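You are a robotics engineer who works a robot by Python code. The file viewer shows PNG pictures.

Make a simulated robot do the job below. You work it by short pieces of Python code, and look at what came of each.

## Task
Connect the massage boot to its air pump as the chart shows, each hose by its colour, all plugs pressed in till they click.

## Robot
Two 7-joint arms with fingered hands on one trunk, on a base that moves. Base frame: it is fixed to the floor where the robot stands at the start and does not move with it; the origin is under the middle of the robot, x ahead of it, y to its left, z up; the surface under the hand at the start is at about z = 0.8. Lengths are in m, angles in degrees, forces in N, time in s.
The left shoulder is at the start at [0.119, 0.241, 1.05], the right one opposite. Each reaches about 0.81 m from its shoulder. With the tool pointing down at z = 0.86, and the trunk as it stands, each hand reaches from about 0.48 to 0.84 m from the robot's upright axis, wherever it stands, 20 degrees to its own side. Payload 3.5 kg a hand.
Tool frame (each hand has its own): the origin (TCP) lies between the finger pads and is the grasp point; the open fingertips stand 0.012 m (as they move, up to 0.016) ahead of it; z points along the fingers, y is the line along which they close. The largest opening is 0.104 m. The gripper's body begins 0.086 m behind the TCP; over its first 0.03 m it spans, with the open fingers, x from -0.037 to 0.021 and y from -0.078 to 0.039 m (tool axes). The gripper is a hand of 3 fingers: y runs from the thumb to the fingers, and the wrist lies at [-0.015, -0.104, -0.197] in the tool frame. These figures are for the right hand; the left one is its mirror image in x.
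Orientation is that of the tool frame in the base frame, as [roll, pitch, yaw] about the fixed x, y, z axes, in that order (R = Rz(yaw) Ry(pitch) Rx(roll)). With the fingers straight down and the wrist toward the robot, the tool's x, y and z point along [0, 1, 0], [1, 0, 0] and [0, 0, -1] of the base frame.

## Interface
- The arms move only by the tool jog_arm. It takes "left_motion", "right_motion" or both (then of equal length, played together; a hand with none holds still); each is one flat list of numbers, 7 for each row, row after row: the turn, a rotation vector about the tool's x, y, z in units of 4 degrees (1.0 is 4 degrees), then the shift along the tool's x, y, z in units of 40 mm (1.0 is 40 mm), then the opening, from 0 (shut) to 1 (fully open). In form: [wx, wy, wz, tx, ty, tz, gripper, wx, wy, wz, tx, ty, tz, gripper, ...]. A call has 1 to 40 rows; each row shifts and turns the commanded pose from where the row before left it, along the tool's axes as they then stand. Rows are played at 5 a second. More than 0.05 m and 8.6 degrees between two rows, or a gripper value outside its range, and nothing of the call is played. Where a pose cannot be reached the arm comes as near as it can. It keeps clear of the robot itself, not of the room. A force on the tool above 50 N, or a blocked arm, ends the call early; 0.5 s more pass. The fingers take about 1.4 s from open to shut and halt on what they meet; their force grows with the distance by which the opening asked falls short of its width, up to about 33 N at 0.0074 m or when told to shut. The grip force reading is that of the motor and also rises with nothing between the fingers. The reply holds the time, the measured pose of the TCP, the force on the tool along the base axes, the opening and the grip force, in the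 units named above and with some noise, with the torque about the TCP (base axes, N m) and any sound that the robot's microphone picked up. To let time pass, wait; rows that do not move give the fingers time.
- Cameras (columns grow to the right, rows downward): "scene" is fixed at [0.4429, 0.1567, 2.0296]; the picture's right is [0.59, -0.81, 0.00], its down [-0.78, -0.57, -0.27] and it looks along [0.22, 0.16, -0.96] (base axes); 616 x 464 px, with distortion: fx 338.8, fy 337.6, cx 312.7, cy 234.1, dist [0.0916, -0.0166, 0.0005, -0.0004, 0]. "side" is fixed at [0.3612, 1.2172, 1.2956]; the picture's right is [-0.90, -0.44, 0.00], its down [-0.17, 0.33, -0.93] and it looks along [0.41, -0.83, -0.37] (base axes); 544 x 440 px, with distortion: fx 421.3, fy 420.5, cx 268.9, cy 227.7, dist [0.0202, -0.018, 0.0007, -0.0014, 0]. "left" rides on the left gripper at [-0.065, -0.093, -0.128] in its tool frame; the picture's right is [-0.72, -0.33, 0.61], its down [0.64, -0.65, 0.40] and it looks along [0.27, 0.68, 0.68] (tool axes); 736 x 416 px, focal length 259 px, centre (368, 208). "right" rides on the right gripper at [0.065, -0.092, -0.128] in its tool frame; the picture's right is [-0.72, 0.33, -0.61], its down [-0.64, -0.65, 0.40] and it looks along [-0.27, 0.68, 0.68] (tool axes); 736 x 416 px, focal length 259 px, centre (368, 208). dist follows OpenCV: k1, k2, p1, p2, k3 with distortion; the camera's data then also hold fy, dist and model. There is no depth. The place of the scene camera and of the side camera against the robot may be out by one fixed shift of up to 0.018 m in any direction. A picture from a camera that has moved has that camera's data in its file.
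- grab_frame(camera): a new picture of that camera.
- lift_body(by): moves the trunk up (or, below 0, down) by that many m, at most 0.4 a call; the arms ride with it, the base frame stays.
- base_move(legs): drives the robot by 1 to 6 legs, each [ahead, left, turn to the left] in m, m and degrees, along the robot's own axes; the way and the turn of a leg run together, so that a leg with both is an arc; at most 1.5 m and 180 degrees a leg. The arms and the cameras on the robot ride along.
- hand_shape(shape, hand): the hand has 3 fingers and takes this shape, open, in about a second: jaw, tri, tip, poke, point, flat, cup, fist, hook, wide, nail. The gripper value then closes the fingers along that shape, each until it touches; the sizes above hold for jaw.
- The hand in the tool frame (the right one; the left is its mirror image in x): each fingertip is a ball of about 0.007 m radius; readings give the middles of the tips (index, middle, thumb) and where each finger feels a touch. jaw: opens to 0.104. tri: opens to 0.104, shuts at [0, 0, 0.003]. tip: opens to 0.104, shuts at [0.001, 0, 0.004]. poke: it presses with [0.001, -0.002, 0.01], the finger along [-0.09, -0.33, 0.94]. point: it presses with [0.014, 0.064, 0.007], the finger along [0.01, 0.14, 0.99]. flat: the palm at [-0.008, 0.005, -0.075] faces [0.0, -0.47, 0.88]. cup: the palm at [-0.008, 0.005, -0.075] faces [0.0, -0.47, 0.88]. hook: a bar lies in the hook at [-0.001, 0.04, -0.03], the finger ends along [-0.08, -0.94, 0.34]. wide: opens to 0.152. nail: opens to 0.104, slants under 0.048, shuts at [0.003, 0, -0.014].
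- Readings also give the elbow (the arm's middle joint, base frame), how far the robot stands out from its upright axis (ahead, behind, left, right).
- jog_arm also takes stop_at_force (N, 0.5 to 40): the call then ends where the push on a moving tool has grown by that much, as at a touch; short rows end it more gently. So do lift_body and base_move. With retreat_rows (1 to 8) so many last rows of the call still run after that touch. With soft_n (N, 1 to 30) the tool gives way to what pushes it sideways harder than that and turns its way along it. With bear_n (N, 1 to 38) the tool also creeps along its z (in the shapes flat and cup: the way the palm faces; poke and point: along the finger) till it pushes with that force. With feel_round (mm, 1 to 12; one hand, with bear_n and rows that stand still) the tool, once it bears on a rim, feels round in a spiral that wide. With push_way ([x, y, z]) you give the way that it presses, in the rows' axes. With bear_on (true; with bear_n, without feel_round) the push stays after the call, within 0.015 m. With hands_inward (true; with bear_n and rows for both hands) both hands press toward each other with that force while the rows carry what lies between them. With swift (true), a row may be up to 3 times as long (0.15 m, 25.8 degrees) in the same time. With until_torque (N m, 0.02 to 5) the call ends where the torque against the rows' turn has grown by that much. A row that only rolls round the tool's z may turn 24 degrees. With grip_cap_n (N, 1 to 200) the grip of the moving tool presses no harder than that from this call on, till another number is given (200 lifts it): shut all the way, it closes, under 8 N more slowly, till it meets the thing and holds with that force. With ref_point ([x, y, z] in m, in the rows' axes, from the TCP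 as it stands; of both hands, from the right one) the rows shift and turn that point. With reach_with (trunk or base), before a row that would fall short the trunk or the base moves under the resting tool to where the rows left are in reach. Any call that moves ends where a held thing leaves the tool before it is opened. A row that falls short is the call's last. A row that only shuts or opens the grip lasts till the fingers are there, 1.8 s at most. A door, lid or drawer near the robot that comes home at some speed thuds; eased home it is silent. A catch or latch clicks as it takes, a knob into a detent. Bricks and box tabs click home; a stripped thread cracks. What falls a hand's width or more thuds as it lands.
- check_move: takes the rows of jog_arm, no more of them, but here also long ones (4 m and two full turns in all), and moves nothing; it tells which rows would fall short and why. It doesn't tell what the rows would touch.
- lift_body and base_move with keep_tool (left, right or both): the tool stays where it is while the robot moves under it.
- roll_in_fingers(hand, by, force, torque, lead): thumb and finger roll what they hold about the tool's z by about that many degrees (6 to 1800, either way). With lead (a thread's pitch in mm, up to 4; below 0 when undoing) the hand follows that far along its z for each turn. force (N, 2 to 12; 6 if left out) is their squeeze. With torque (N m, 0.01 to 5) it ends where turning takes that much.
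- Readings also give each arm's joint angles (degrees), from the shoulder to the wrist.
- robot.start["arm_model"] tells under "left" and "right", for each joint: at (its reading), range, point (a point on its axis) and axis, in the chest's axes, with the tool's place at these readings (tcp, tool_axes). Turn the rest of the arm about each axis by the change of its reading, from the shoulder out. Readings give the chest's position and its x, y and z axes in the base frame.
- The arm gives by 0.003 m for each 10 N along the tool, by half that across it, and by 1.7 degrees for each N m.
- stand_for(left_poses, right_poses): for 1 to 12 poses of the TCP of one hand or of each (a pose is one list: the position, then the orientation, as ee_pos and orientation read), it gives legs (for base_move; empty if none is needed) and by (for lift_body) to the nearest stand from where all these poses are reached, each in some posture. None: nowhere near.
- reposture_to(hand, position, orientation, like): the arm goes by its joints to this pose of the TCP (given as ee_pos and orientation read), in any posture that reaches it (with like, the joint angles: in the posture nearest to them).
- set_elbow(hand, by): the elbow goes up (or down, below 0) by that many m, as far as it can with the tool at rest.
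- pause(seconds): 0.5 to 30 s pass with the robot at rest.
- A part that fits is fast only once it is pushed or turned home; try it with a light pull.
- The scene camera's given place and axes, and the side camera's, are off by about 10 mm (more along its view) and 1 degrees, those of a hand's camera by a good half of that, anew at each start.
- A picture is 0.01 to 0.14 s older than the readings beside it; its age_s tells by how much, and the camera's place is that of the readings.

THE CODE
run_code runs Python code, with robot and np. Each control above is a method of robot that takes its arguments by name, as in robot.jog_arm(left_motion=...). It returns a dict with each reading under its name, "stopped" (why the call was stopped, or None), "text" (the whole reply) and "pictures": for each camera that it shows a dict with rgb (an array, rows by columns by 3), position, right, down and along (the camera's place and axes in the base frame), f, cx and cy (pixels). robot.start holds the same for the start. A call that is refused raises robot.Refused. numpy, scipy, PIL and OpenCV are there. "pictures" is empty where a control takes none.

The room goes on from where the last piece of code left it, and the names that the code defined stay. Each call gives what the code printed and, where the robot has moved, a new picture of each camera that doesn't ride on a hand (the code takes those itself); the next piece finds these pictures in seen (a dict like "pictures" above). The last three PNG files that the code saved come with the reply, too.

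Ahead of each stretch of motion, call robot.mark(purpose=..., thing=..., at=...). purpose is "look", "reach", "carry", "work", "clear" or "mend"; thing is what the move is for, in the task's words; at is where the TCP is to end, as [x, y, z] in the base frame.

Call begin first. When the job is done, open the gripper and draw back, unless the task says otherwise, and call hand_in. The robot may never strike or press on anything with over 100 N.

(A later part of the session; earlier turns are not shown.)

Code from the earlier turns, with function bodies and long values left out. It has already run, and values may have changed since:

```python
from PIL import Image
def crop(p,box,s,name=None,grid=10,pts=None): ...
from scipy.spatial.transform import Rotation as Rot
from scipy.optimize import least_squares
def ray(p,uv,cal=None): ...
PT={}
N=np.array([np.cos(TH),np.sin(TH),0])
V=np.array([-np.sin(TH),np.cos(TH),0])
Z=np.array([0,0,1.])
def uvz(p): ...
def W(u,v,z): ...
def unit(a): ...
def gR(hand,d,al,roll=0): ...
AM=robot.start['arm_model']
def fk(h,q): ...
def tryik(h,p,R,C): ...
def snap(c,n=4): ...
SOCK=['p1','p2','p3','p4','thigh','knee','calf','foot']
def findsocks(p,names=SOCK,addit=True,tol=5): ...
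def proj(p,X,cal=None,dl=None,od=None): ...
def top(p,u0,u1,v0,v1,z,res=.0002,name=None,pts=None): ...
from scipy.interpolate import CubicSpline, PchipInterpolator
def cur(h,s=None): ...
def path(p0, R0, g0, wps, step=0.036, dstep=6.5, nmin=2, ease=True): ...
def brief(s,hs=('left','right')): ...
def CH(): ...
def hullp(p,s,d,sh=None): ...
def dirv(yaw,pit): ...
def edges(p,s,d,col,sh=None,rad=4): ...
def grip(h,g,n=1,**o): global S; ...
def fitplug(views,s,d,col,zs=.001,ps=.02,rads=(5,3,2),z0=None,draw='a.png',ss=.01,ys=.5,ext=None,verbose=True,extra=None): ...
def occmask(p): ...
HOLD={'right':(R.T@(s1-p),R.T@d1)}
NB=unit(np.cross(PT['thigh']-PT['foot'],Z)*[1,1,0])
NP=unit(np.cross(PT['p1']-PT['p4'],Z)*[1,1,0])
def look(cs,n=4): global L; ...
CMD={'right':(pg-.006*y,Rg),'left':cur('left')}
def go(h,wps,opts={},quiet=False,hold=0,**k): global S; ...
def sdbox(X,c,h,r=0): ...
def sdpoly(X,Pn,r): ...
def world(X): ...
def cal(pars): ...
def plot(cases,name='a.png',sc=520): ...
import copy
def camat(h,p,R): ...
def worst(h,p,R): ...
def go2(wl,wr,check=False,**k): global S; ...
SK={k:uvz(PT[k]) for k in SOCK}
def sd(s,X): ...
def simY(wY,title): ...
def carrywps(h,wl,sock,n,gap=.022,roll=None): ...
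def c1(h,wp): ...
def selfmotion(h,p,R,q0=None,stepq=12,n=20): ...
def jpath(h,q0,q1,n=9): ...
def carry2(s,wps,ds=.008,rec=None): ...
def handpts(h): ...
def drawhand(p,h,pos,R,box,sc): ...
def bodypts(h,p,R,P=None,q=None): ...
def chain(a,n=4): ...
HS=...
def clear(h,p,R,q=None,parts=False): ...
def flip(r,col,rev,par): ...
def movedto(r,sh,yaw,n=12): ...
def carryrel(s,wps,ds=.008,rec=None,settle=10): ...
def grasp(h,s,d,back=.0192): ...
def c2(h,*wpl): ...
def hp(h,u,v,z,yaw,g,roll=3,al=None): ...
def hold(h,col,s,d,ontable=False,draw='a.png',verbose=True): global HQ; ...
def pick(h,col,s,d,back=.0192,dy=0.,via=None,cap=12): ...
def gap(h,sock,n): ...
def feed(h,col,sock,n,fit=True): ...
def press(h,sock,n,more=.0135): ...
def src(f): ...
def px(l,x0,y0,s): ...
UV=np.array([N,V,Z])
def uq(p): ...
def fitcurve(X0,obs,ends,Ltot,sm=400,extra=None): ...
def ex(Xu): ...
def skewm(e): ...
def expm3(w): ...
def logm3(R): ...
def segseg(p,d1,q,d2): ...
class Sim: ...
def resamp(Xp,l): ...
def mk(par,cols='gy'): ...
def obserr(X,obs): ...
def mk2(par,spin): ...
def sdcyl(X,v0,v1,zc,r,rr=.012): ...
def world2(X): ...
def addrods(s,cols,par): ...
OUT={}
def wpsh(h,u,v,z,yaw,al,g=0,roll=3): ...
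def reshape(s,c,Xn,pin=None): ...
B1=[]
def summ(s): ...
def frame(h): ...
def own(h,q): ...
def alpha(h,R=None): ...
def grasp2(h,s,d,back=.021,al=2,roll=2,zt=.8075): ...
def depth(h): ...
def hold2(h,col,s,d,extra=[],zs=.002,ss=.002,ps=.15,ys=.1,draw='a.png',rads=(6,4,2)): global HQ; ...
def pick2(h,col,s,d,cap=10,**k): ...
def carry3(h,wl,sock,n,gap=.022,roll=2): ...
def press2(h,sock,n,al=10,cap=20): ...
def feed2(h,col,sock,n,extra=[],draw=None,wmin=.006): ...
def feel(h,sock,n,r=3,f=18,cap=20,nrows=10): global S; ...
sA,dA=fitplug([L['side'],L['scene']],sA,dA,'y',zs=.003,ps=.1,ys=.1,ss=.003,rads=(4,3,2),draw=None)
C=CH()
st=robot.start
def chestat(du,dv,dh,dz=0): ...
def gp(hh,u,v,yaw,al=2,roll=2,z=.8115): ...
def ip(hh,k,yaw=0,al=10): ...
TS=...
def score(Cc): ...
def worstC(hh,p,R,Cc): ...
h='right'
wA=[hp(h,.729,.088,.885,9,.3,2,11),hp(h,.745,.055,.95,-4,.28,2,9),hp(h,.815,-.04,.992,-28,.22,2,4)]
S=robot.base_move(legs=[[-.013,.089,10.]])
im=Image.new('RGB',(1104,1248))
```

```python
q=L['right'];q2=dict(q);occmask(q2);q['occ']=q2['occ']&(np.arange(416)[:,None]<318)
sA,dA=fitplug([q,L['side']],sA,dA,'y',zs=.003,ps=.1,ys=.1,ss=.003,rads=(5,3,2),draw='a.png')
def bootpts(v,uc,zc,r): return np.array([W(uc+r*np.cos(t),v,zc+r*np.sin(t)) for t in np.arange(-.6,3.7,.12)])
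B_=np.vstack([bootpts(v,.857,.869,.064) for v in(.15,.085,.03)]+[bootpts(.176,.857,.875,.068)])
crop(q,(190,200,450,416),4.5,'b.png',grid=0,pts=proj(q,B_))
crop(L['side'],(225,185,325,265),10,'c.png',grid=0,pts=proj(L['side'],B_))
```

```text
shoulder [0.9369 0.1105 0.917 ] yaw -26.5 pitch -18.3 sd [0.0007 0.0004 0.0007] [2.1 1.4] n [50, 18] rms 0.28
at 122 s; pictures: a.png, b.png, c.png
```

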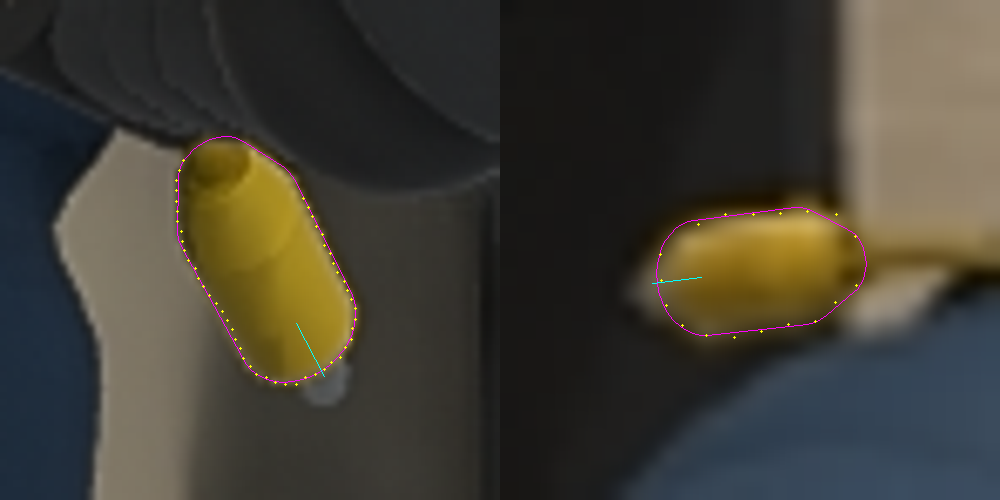

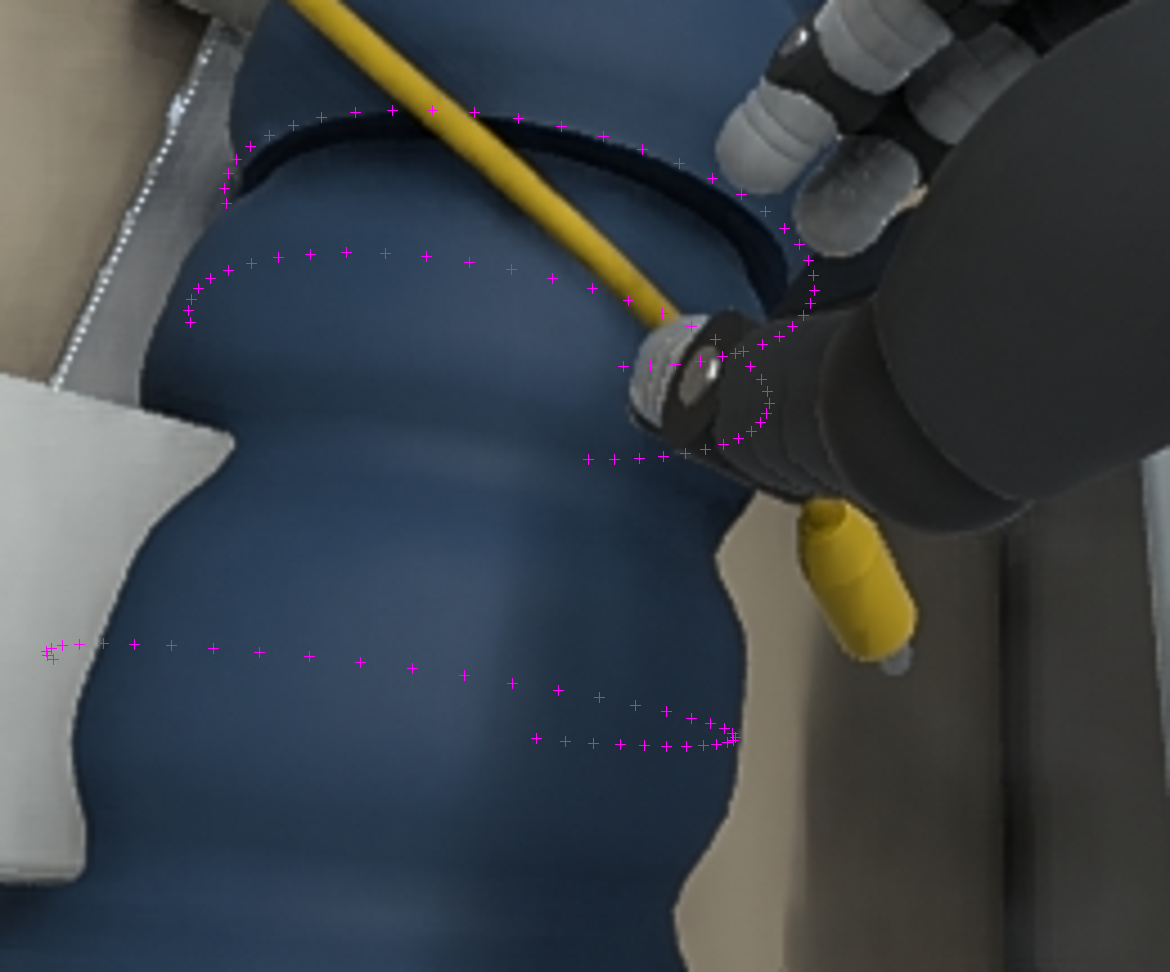

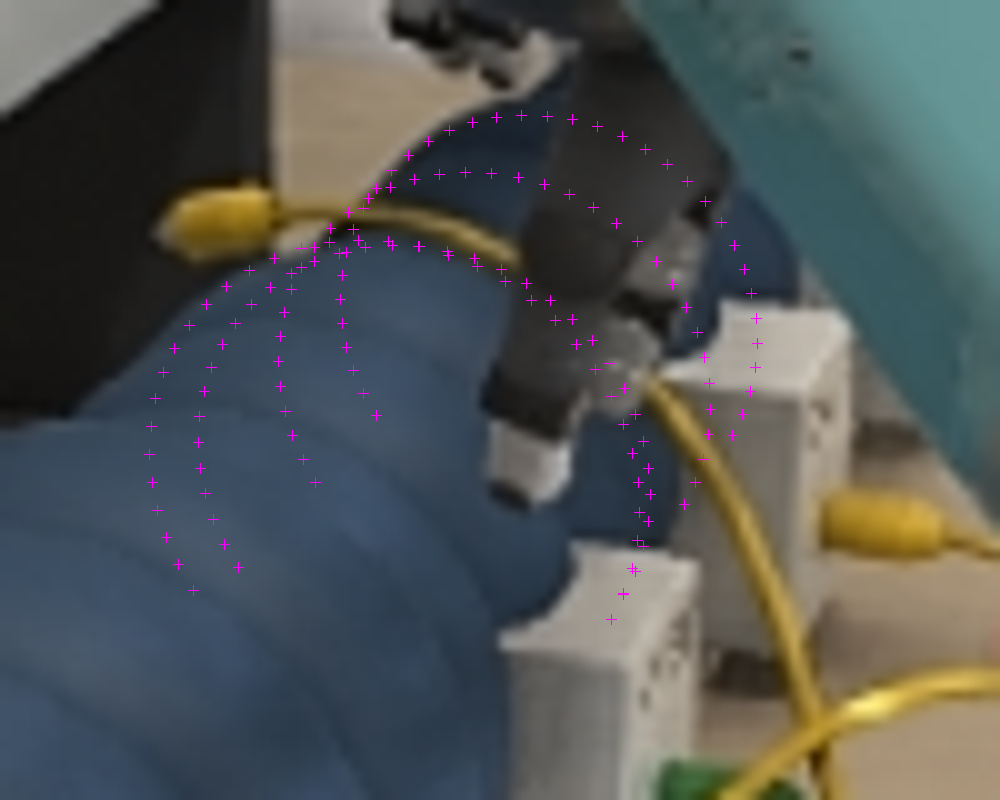

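```python
def clear2(h,p,R,dy=-.004):
    m=np.array([-1,1,1.]) if h=='left' else np.ones(3);A,w=handpts(h);H=HS[:,:3].copy()
    H[:36,1]+=np.sign(H[:36,1])*dy*np.clip((H[:36,2]+.08)/.085,0,1)
    X=(np.vstack([H*m,A])@R.T+p)@UV.T;r=np.r_[HS[:,3],np.zeros(len(A))];r[35]=.009
    a=sdbox(X,np.array([1.034,.063,1.042]),np.array([.08,.182,.067]))[0]-r;b=np.hypot(X[:,0]-.857,X[:,2]-.869)-.064-r
    return a.min(),a.argmin(),b.min(),b.argmin()
def gripat(h,s,d,b,rel,dyaw,roll,dm=1.5e-3):
    a=uvz(d);yaw=np.arctan2(a[1],a[0])+np.radians(dyaw);R=gR(h,dirv(yaw,np.arcsin(a[2])),rel,roll if h=='right' else -roll)
    dt=R.T@d;zax=.004-dm-.011*dt[2]      # tool z of the plug's axis at the thumb
    return s-b*d-R[:,2]*zax,R
res=[]
for rel in(10,13,16,20):
    best=[]
    for dyaw in(-15,-8,0,8,15):
        for roll in(0,8,16,24,32):
            p,R=gripat('right',sA,dA,.023,rel,dyaw,roll);c=clear2('right',p,R);best.append((min(c[0],c[2]+.003),dyaw,roll,round(c[0]*1000,1),c[1],round(c[2]*1000,1),c[3]))
    best.sort(reverse=True);print(rel);[print('   ',b[1:]) for b in best[:5]]
```

```text
10
    (15, 32, np.float64(-1.3), np.int64(3), np.float64(-4.4), np.int64(35))
    (15, 24, np.float64(-1.5), np.int64(2), np.float64(-2.8), np.int64(35))
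    (8, 24, np.float64(-2.1), np.int64(2), np.float64(-4.7), np.int64(35))
    (8, 32, np.float64(-2.1), np.int64(3), np.float64(-6.2), np.int64(35))
    (0, 24, np.float64(-2.3), np.int64(2), np.float64(-6.6), np.int64(35))
13
    (15, 24, np.float64(0.9), np.int64(2), np.float64(-3.1), np.int64(35))
    (15, 16, np.float64(-0.7), np.int64(74), np.float64(-1.3), np.int64(35))
    (15, 32, np.float64(0.1), np.int64(3), np.float64(-4.6), np.int64(35))
    (8, 16, np.float64(-1.7), np.int64(2), np.float64(-3.1), np.int64(35))
    (8, 24, np.float64(-0.5), np.int64(3), np.float64(-4.9), np.int64(35))
16
    (15, 16, np.float64(2.3), np.int64(2), np.float64(-1.5), np.int64(35))
    (15, 24, np.float64(2.1), np.int64(3), np.float64(-3.3), np.int64(35))
    (8, 16, np.float64(0.5), np.int64(2), np.float64(-3.4), np.int64(35))
    (8, 8, np.float64(-0.9), np.int64(2), np.float64(-1.4), np.int64(35))
    (15, 8, np.float64(-0.9), np.int64(74), np.float64(0.5), np.int64(35))
20
    (15, 8, np.float64(4.9), np.int64(2), np.float64(0.2), np.int64(35))
    (8, 0, np.float64(2.2), np.int64(2), np.float64(0.5), np.int64(35))
    (15, 0, np.float64(1.9), np.int64(74), np.float64(2.4), np.int64(35))
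    (8, 8, np.float64(2.1), np.int64(2), np.float64(-1.6), np.int64(35))
    (15, 16, np.float64(5.4), np.int64(2), np.float64(-1.7), np.int64(35))
at 122 s; pictures: none, as the robot has not moved
```

```python
def sdcyl(X,v0,v1,zc,r,rr=.006):
    D=X-[.857,0,zc];D[:,1]=0;rho=np.linalg.norm(D,axis=1)+1e-9;q=np.c_[rho-(r-rr),np.abs(X[:,1]-(v0+v1)/2)-((v1-v0)/2-rr)];o=np.maximum(q,0);n=np.linalg.norm(o,axis=1)+1e-12
    ins=n<1e-9;g2=o/n[:,None];g2[ins]=[1,0];g=g2[:,:1]*D/rho[:,None];g[:,1]=g2[:,1]*np.sign(X[:,1]-(v0+v1)/2);return np.where(ins,q.max(1),n)-rr,g
BASE=[.3246,.2308]
def world2(X):
    w=world(X);return [w[0],w[2],sdpoly(X,np.array([BASE+[.3],BASE+[.9]]),.065),sdbox(X,np.array([BASE[0]+.004,BASE[1],1.1]),np.array([.04,.08,.16]),.08),sdcyl(X,.355,.55,.885,.08),sdcyl(X,.175,.37,.877,.072),sdcyl(X,-.01,.19,.869,.064),sdcyl(X,-.2,.0,.862,.057),sdpoly(X,np.array([[.857,-.17,.86],[.857,-.19,.95]]),.04),sdbox(X,np.array([1.034,.063,1.042]),np.array([.08,.182,.067]))]
rightP=np.array([(128,1110),(70,1092),(20,1050),(3,990),(20,925),(70,875),(150,840),(230,825),(300,818),(360,834),(295,828),(330,870),(400,935),(460,985),(505,1030)])/1.5-[.5,416.5]
leftP=np.array([(598,192),(620,168),(655,154),(675,170),(665,215),(658,265),(664,310),(680,342),(710,357),(738,335),(732,305),(700,282),(650,265),(590,254),(540,252),(495,261)])/1.5-.5
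sideP=px([(232,249),(280,249),(335,268),(400,325),(435,380),(460,440),(478,510),(488,570),(470,615),(435,627),(400,610),(392,570),(415,520),(460,478),(520,456),(600,457)],200,150,4.4)
scP=proj(L['scene'],np.array([W(1.02-y/1000,.72-x/1000,.85) for x,y in[(565,145),(540,200),(500,258),(460,298),(425,323),(405,305),(412,277),(435,280),(470,315),(510,355),(560,369),(610,355),(630,320)]]))
OY=[(L['side'],sideP),(L['left'],leftP),(L['right'],rightP),(L['scene'],scP)]
g=np.array([uq(sA-.033*dA),(.85,.15,.94),(.79,.195,.915),(.745,.24,.875),(.715,.28,.85),(.70,.305,.825),(.725,.32,.82),(.74,.295,.85),(.715,.26,.865),(.67,.21,.855),(.655,.15,.84),(.68,.1,.84),uq(PT['calf']-.033*N)])
t=np.r_[0,np.cumsum(np.linalg.norm(np.diff(g,axis=0),axis=1))];X0=CubicSpline(t,g)(np.linspace(0,t[-1],27))
XY=fitcurve(X0,OY,[(0,g[0],.001),(-1,g[-1],.001)],.70,extra=ex);print(obserr(XY,OY));print(XY.round(3).tolist())
def setsock(s,c,e,k):
    s.grab(c,e,sock=True);G=s.grips[c+e];d=G['sg']*G['R'][:,0];x=np.cross(d,[1,0,0]);G['R']=expm3(x/np.linalg.norm(x)*np.arccos(d[0]))@G['R'];G['p']=uq(PT[k])
B2=[]
for i in range(3):
  for spin in(0,-90,-180):
    s=copy.deepcopy(B1[i]);s.setshape('y',resamp(np.vstack([uq(sA),XY,uq(PT['calf'])]),s.l[1]));X,E=s.geo();tg=X+E/2;setsock(s,'y','B','calf');G=s.grips['yB'];R0=G['R'].copy()
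    for a in np.linspace(0,spin,8): G['R']=R0@expm3(np.array([np.radians(a),0,0]));s.step(pull=(tg,20))
    for k in(10,5,3,1,1,.3,.3): s.step(pull=(tg,k))
    s.settle(40);print(i,spin,obserr(s.X('y'),OY),s.desc('y','A'));B2.append(s)
plot([(str(i),[('y',XY,1)]+s.case()[1]) for i,s in enumerate(B2)],'a.png')
```

```text
cost 197.33190645703223
[0.4, 0.9, 0.6, 0.5]
[[0.907, 0.125, 0.928], [0.882, 0.135, 0.934], [0.857, 0.146, 0.937], [0.833, 0.157, 0.935], [0.81, 0.17, 0.928], [0.788, 0.184, 0.919], [0.769, 0.199, 0.906], [0.753, 0.215, 0.893], [0.738, 0.233, 0.878], [0.725, 0.251, 0.863], [0.713, 0.268, 0.845], [0.704, 0.285, 0.826], [0.706, 0.306, 0.809], [0.725, 0.323, 0.804], [0.747, 0.32, 0.818], [0.75, 0.303, 0.838], [0.74, 0.283, 0.854], [0.723, 0.264, 0.863], [0.703, 0.246, 0.867], [0.684, 0.227, 0.865], [0.666, 0.207, 0.859], [0.655, 0.183, 0.853], [0.653, 0.156, 0.849], [0.66, 0.13, 0.845], [0.675, 0.108, 0.843], [0.697, 0.093, 0.842], [0.724, 0.088, 0.842]]
0 0 [5.9, 11.2, 22.6, 4.8] yA [0.93  0.101 0.923] yaw -27 pitch -9
0 -90 [2.2, 3.3, 4.3, 1.3] yA [0.934 0.105 0.924] yaw -27 pitch -14
0 -180 [3.1, 3.4, 7.0, 1.3] yA [0.934 0.106 0.926] yaw -27 pitch -13
1 0 [6.1, 11.5, 23.9, 4.9] yA [0.93  0.101 0.923] yaw -28 pitch -10
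1 -90 [2.0, 3.1, 4.0, 1.2] yA [0.933 0.104 0.924] yaw -28 pitch -14
1 -180 [3.2, 3.4, 6.5, 1.3] yA [0.933 0.105 0.927] yaw -27 pitch -12
2 0 [6.2, 11.6, 24.3, 4.9] yA [0.929 0.1   0.926] yaw -28 pitch -7
2 -90 [2.9, 4.7, 4.8, 1.8] yA [0.921 0.096 0.932] yaw -33 pitch -8
2 -180 [3.9, 4.6, 6.9, 1.6] yA [0.924 0.098 0.936] yaw -31 pitch -5
at 122 s; pictures: a.png
```

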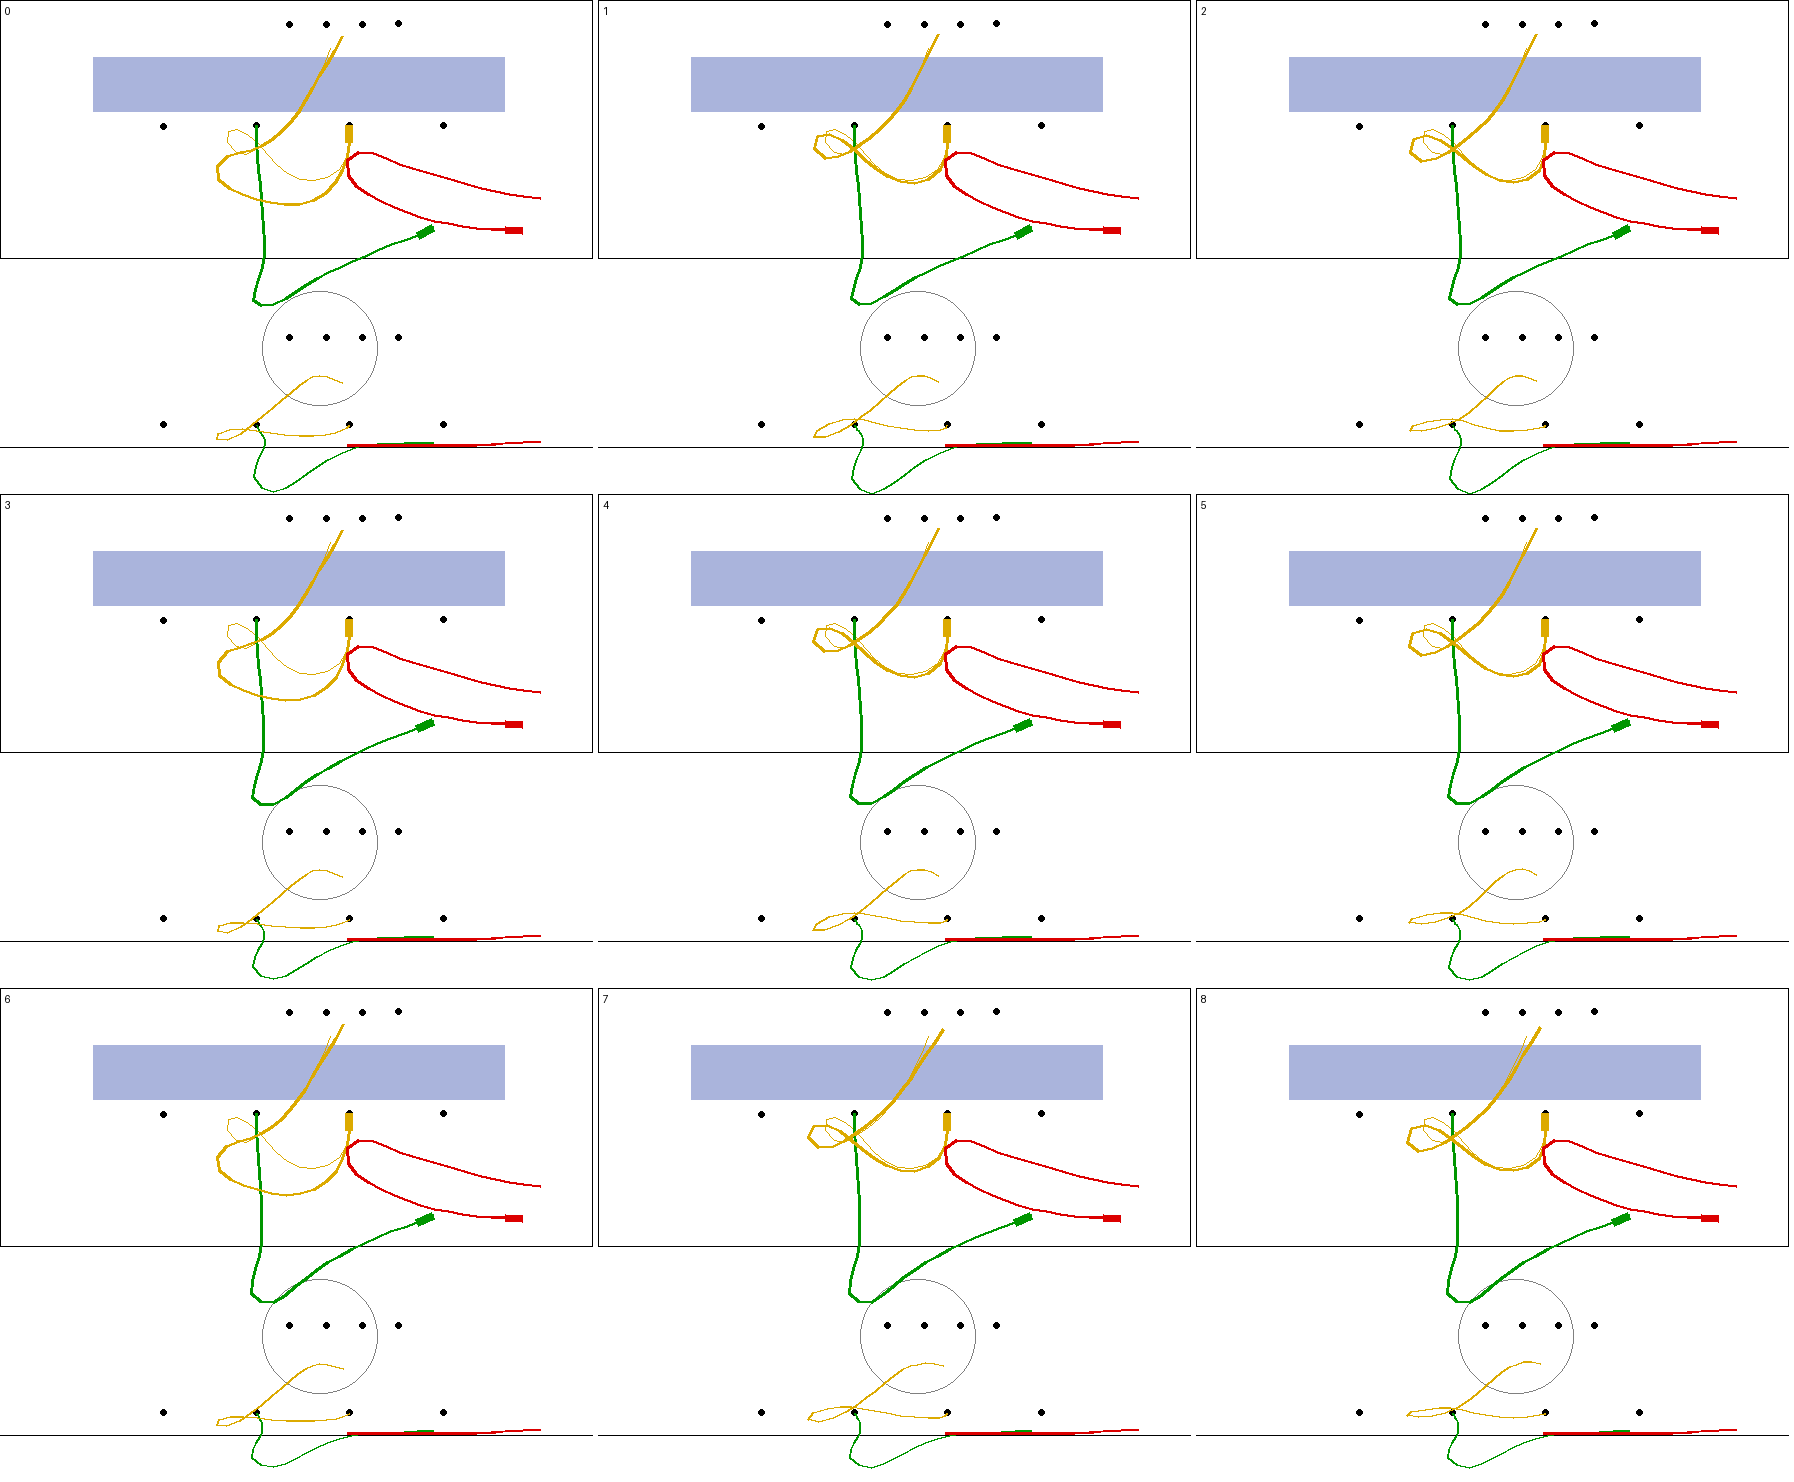

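```python
def hgt(s):
    sh,d=s.plug('y','A');return [round(1000*(np.hypot((sh-b*d)[0]-.857,(sh-b*d)[2]-.869)-.064),1) for b in(.011,.022,.028)]
cs=[]
for nm,wp in[('p4',[(.925,.115,.93,-25,-12),(.90,.127,.942,-25,-8)]),('p5.5',[(.925,.115,.93,-25,-12),(.885,.134,.946,-25,-2)]),('p7',[(.925,.115,.93,-25,-12),(.895,.128,.948,-25,-2),(.87,.14,.948,-25,6)])]:
  for i,mu in((1,1.),(4,1.),(4,.5)):
    s=copy.deepcopy(B2[i]);s.mu=mu;s.grab('y','A');s.move('yA',wp);del s.grips['yA'];s.settle(100);print(nm,i,mu,s.desc('y','A'),hgt(s));OUT[nm,i,mu]=s
    cs.append((nm+str((i,mu)),s.case()[1]))
plot(cs,'a.png')
```

```text
p4 1 1.0 yA [0.889 0.109 0.943] yaw -35 pitch 6 [np.float64(12.4), np.float64(9.1), np.float64(7.7)]
p4 4 1.0 yA [0.878 0.105 0.946] yaw -39 pitch 11 [np.float64(11.9), np.float64(8.9), np.float64(7.6)]
p4 4 0.5 yA [0.799 0.098 0.912] yaw -49 pitch 22 [np.float64(11.7), np.float64(15.7), np.float64(18.1)]
p5.5 1 1.0 yA [0.842 0.082 0.946] yaw -52 pitch 26 [np.float64(11.1), np.float64(8.5), np.float64(7.5)]
p5.5 4 1.0 yA [0.853 0.099 0.948] yaw -45 pitch 24 [np.float64(11.2), np.float64(8.3), np.float64(7.1)]
p5.5 4 0.5 yA [0.797 0.083 0.91 ] yaw -51 pitch 17 [np.float64(12.4), np.float64(16.7), np.float64(19.2)]
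p7 1 1.0 yA [0.798 0.058 0.912] yaw -72 pitch 13 [np.float64(9.8), np.float64(11.3), np.float64(12.2)]
p7 4 1.0 yA [0.795 0.052 0.906] yaw -67 pitch 4 [np.float64(11.6), np.float64(15.0), np.float64(16.9)]
p7 4 0.5 yA [0.796 0.074 0.908] yaw -53 pitch 9 [np.float64(13.0), np.float64(18.1), np.float64(20.9)]
at 122 s; pictures: a.png
```

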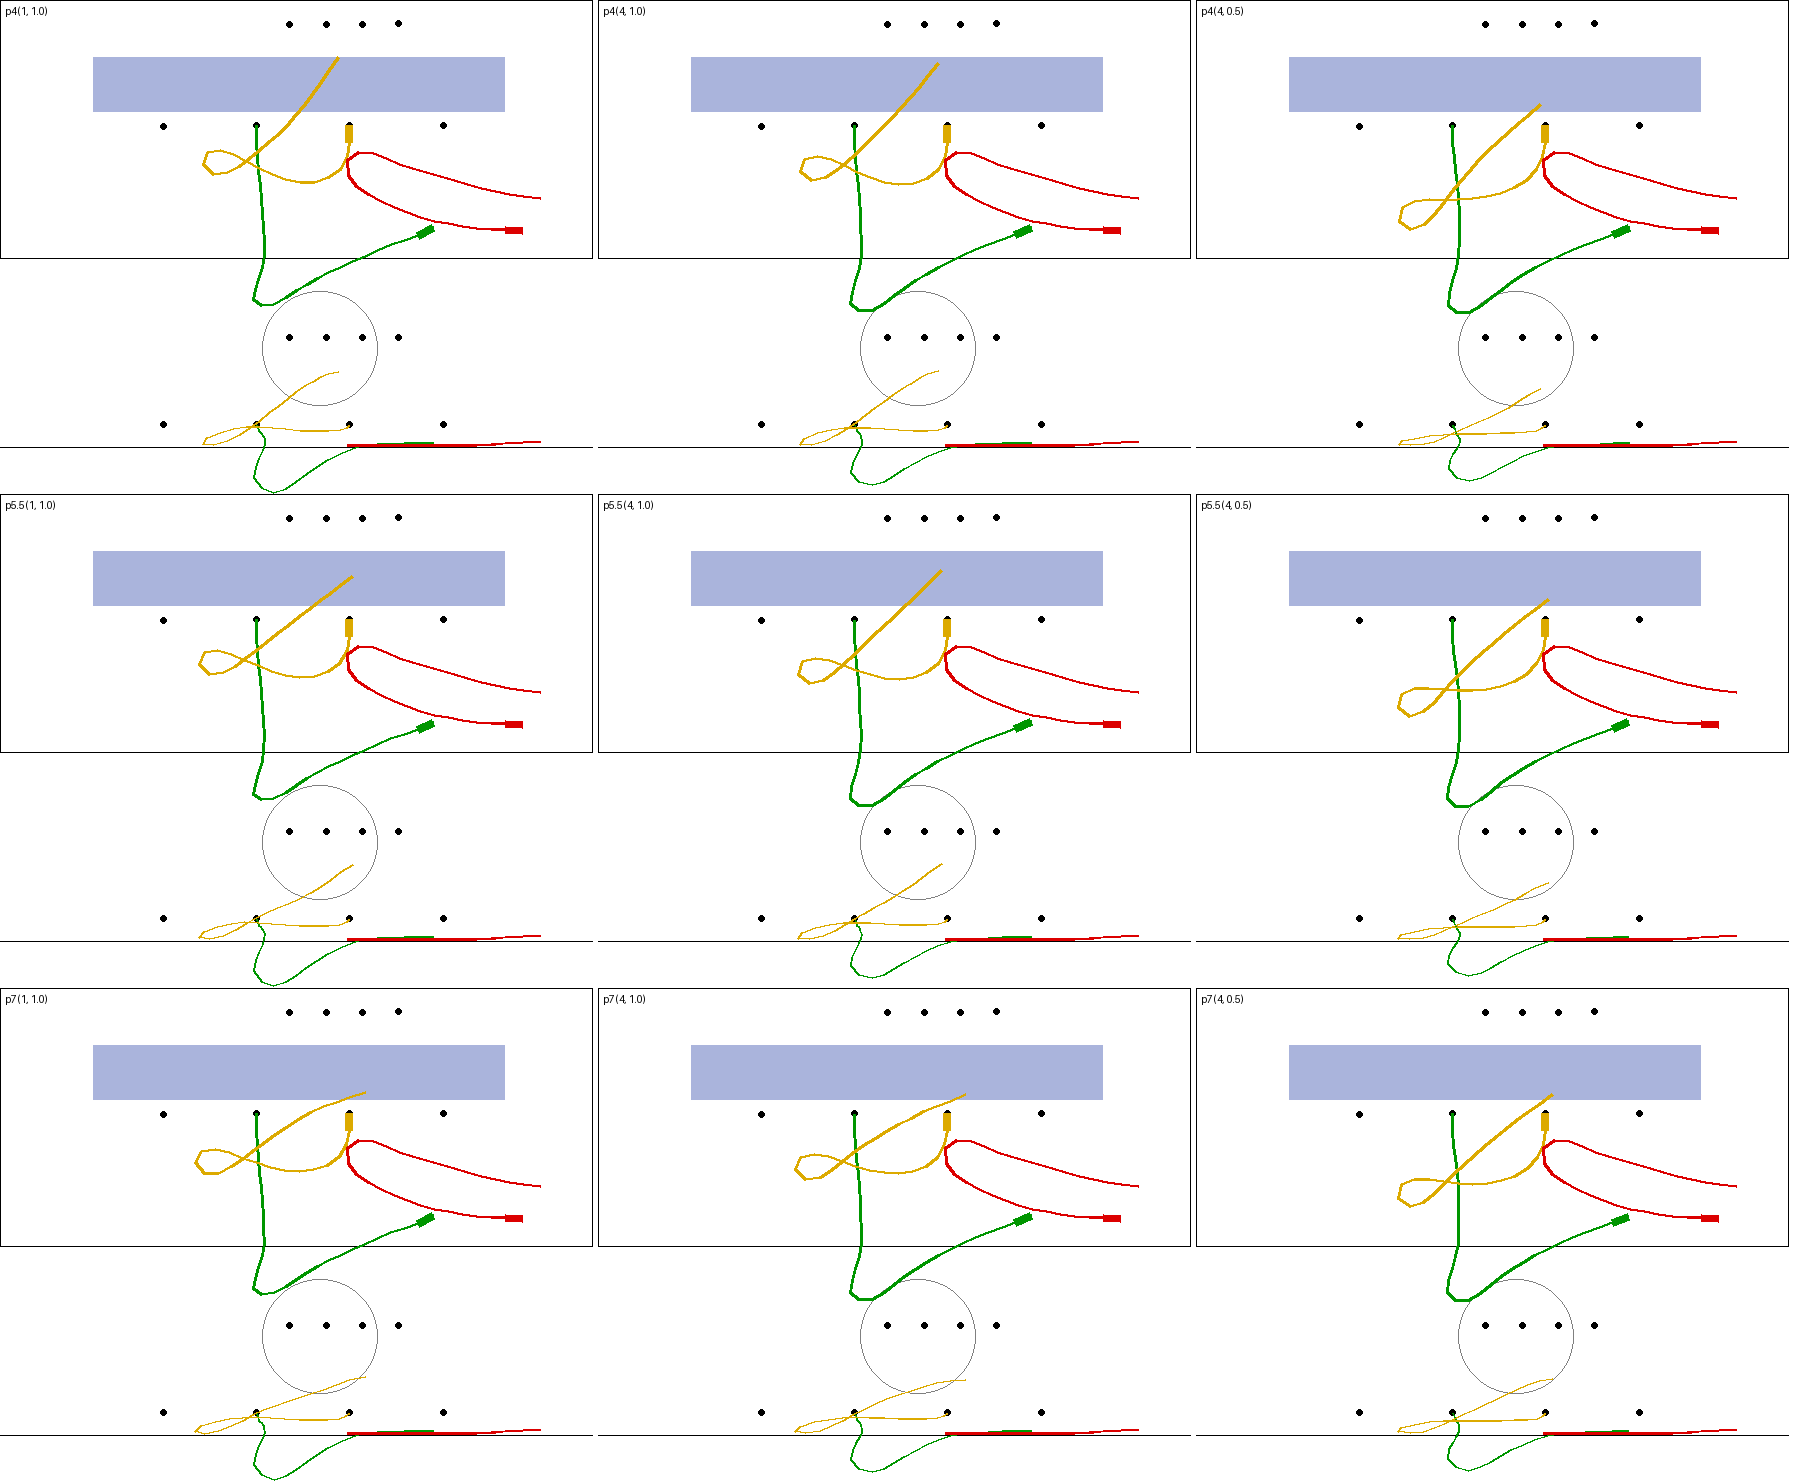

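```python
def fitz(p,s,d,col):
    best=[]
    for it in range(2):
        E=edges(p,s,d,col,None,3)
        def res(x):
            _,eq=hullp(p,s+x[0]*Z+x[1]*N,d);return (E@eq[:,:2].T+eq[:,2]).max(1)-x[2]
        x=least_squares(res,[0,0,0],x_scale=[.001,.001,1],loss='soft_l1',f_scale=.3).x;s=s+x[0]*Z+x[1]*N
    return uvz(s),len(E),round(x[2],2)
print('side on calf',fitz(L['side'],PT['calf'],NB,'y'),'knee',fitz(L['side'],PT['knee'],NB,'g'))
fitplug([L['right'],L['left']],PT['calf'],NB,'y',zs=.003,ss=.003,ps=.03,ys=.03,rads=(5,3,2),draw='a.png')
h='right'
for rel,dyaw,roll in[(22,13,5),(22,10,5),(24,10,3),(20,13,8)]:
    p,R=gripat(h,sA,dA,.023,rel,dyaw,roll,dm=.001);print(rel,dyaw,roll,uvz(p),alpha(h,R).round(1),np.round(clear2(h,p,R),4),np.round(clear(h,p,R,tryik(h,p,R,CH())[1],True),3))
pg,Rg=gripat(h,sA,dA,.023,22,13,5,dm=.001);HOLD[h]=(Rg.T@(sA-pg),Rg.T@dA);print(HOLD[h])
dh=unit(dA*[1,1,0]);wh=[(pg-.035*dh+.045*Z,Rg,.22),(pg-.014*dh+.022*Z,Rg,.22)]
wC=[(.917,.119,.938,-12,-15),(.903,.127,.985,2,-6)]
wps=carry3(h,wC,'p2',NP,gap=.028);c2(h,wh,[(pg,Rg,0)],wps)
for pp in path(*CMD[h],0,wh+[(pg,Rg,0)],step=.012)+path(pg,Rg,0,wps,step=.012)+[(wps[-1][0]+.028*NP,wps[-1][1],0)]:
    c=clear2(h,*pp[:2]);print(uvz(pp[0]),'pump %.3f(%d) boot %.3f'%c[:3],'tip',uvz(pp[0]+pp[1]@(HOLD[h][0]+.015*HOLD[h][1])))
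print(proj(camat(h,*wps[-1][:2]),PT['p2']))
```

```text
side on calf (array([0.7589, 0.0878, 0.8425]), 22, np.float64(-0.11)) knee (array([0.7575, 0.2666, 0.8433]), 19, np.float64(-0.11))
shoulder [0.7593 0.0867 0.8413] yaw -0.7 pitch -0.2 sd [0.0002 0.0002 0.0005] [0.5 1.3] n [81, 34] rms 0.41
22 13 5 [0.9175 0.1203 0.9234] 3.6 [ 0.0055  2.      0.0007 35.    ] [ 0.005  0.007  2.    35.   ]
22 10 5 [0.9175 0.1203 0.9233] 3.6 [ 0.0042  2.     -0.0001 35.    ] [ 0.004  0.006  2.    35.   ]
24 10 3 [0.9175 0.1203 0.9229] 5.6 [ 0.0056  2.      0.0004 35.    ] [ 0.005  0.007  2.    35.   ]
20 13 8 [0.9174 0.1203 0.9238] 1.5 [ 0.0041  2.      0.     35.    ] [ 0.004  0.006  2.    35.   ]
(array([-0.0209, -0.0049,  0.0073]), array([-0.9099, -0.2134,  0.3558]))
9 every row is in reach
[0.8364 0.137  0.9909] pump 0.082(3) boot 0.047 tip [0.8677 0.1189 0.9804]
[0.8448 0.1379 0.9889] pump 0.074(3) boot 0.043 tip [0.8763 0.1201 0.9784]
[0.8558 0.1384 0.9853] pump 0.064(3) boot 0.038 tip [0.8875 0.1209 0.9746]
[0.8664 0.1381 0.9805] pump 0.053(3) boot 0.033 tip [0.8983 0.121  0.9697]
[0.8765 0.1372 0.9749] pump 0.044(3) boot 0.028 tip [0.9086 0.1206 0.9639]
[0.8861 0.1359 0.9684] pump 0.035(3) boot 0.024 tip [0.9183 0.1198 0.9574]
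[0.8941 0.1331 0.9606] pump 0.027(3) boot 0.019 tip [0.9264 0.1169 0.9495]
[0.9006 0.1291 0.9518] pump 0.020(3) boot 0.013 tip [0.9328 0.1129 0.9408]
[0.9068 0.1256 0.9426] pump 0.014(3) boot 0.008 tip [0.939  0.1095 0.9315]
[0.9125 0.1227 0.9329] pump 0.009(3) boot 0.004 tip [0.9448 0.1066 0.9219]
[0.916  0.121  0.9264] pump 0.007(2) boot 0.002 tip [0.9482 0.1049 0.9154]
[0.9175 0.1203 0.9234] pump 0.006(2) boot 0.001 tip [0.9497 0.1042 0.9123]
[0.9145 0.1215 0.9255] pump 0.009(2) boot 0.000 tip [0.9468 0.1055 0.9146]
[0.9084 0.1241 0.9303] pump 0.015(3) boot -0.000 tip [0.941  0.1084 0.92  ]
[0.9009 0.127  0.9378] pump 0.022(3) boot 0.002 tip [0.9339 0.1117 0.9281]
[0.8948 0.1285 0.9468] pump 0.030(3) boot 0.008 tip [0.9285 0.1142 0.938 ]
[0.8897 0.1294 0.9565] pump 0.039(3) boot 0.015 tip [0.9244 0.1169 0.9489]
[0.8854 0.1301 0.9665] pump 0.046(3) boot 0.024 tip [0.9209 0.1194 0.9602]
[0.8821 0.1307 0.977 ] pump 0.052(7) boot 0.033 tip [0.9184 0.1219 0.972 ]
[0.8808 0.1311 0.9878] pump 0.055(11) boot 0.043 tip [0.9178 0.1247 0.9844]
[0.8857 0.1316 0.9975] pump 0.051(11) boot 0.053 tip [0.9231 0.1278 0.9957]
[0.894  0.1322 1.0046] pump 0.044(11) boot 0.061 tip [0.9316 0.1304 1.0043]
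[0.9    0.1325 1.0085] pump 0.039(11) boot 0.066 tip [0.9376 0.132  1.009 ]
[0.9028 0.1326 1.0102] pump 0.036(11) boot 0.069 tip [0.9405 0.1326 1.011 ]
[0.9308 0.1327 1.0102] pump 0.008(11) boot 0.079 tip [0.9685 0.1327 1.011 ]
[[386.388  315.5308]]
at 122 s; pictures: scene, side, a.png
```

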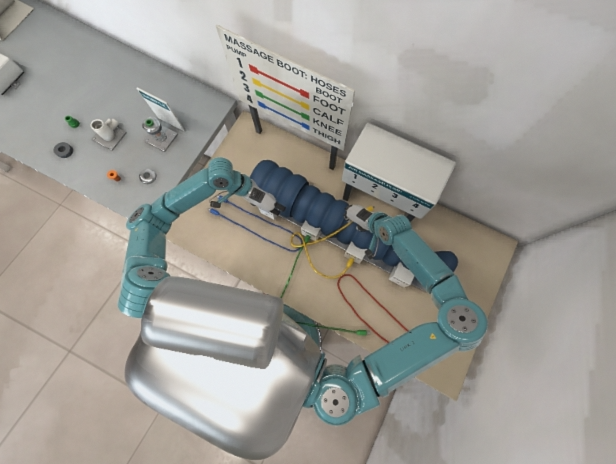

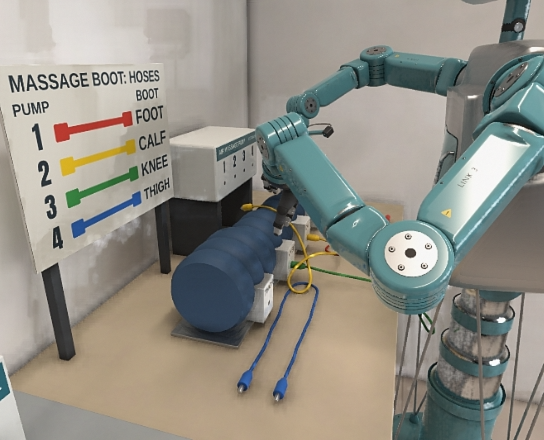

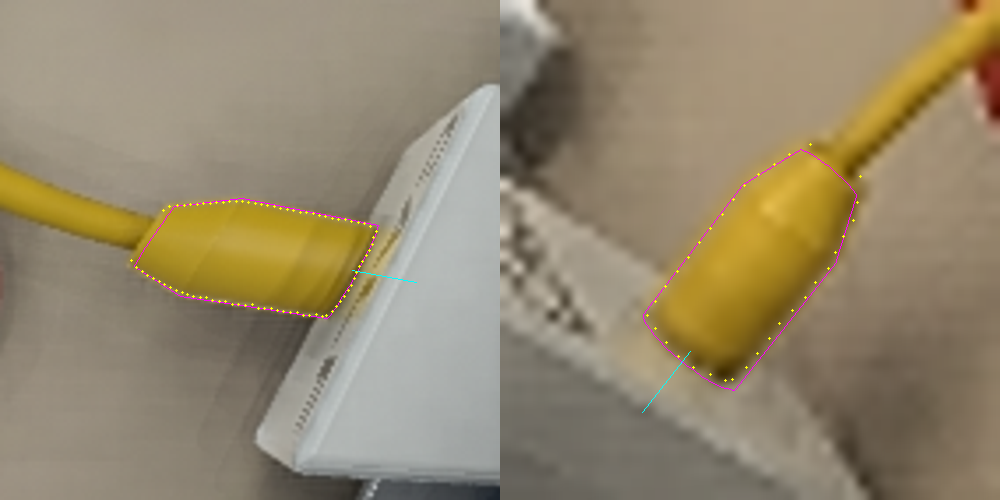

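```python
HR={k:[] for k in SOCK};PT0={k:PT[k].copy() for k in SOCK}
def seehole(q,k,tol=5):
    o=findsocks(q,[k],addit=False,tol=tol)
    if k in o:
        t,d=ray(q,o[k]);HR[k].append((t,d,.0003+.0015*np.linalg.norm(PT[k]-t)))
        A=np.eye(3)/.001**2;b=A@PT0[k]
        for t,d,sg in HR[k]: M=(np.eye(3)-np.outer(d,d))/sg**2;A=A+M;b=b+M@t
        PT[k]=np.linalg.solve(A,b);print('   ',k,uvz(PT[k]));return True
    return False
seehole(L['right'],'p2');seehole(L['right'],'p3',6)
robot.mark(purpose='reach',thing='yellow hose, free plug',at=[float(x) for x in pg])
go(h,wh,step=.025)
q=snap(h,3);sd=snap('side',6)
for k in('p2','p3'): seehole(q,k)
qo=own(h,q)
sA2,dA2=fitplug([qo,sd,L['right']],sA,dA,'y',zs=.002,ps=.06,ys=.06,ss=.002,rads=(4,3,2),draw='a.png')
crop(q,(250,120,650,416),3,'b.png',grid=0);crop(sd,(215,140,315,230),10,'c.png',grid=0)
```

```text
right p2 [481.6 305.5] off [0.4 0.5] area 97 dep 0.22
    p2 [0.9536 0.1324 1.0111]
t 123.2 stopped None
right uvz [0.9045 0.1258 0.9451] rpy [175.1, 3.4, 173.2] F(uvz) [-0.2 -0.8 -0.3] w 0.0223 gf 0.1 
   tips [[0.0059, 0.0184, 0.0037], [-0.0115, 0.0194, 0.0043], [0.0006, -0.0188, 0.0028]] q [88.9, 33.5, -102.5, 71.0, 122.3, -40.2, -55.0] elbow [ 0.6573 -0.1383  1.2155]
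  > right joints allow a turn about the tool's z of: [20.0, -40.0]
   err [-0.0005 -0.0007 -0.0003] [0.17 0.16 0.19]
right p3 [528.6 389.5] off [-1.1  3.2] area 460 dep 0.11
    p3 [0.9536 0.0618 1.0104]
shoulder [0.9373 0.1106 0.9166] yaw -27.7 pitch -17.7 sd [0.0006 0.0004 0.0006] [1.6 1.4] n [12, 20, 50] rms 0.42
at 123 s; pictures: scene, side, a.png, b.png, c.png
```

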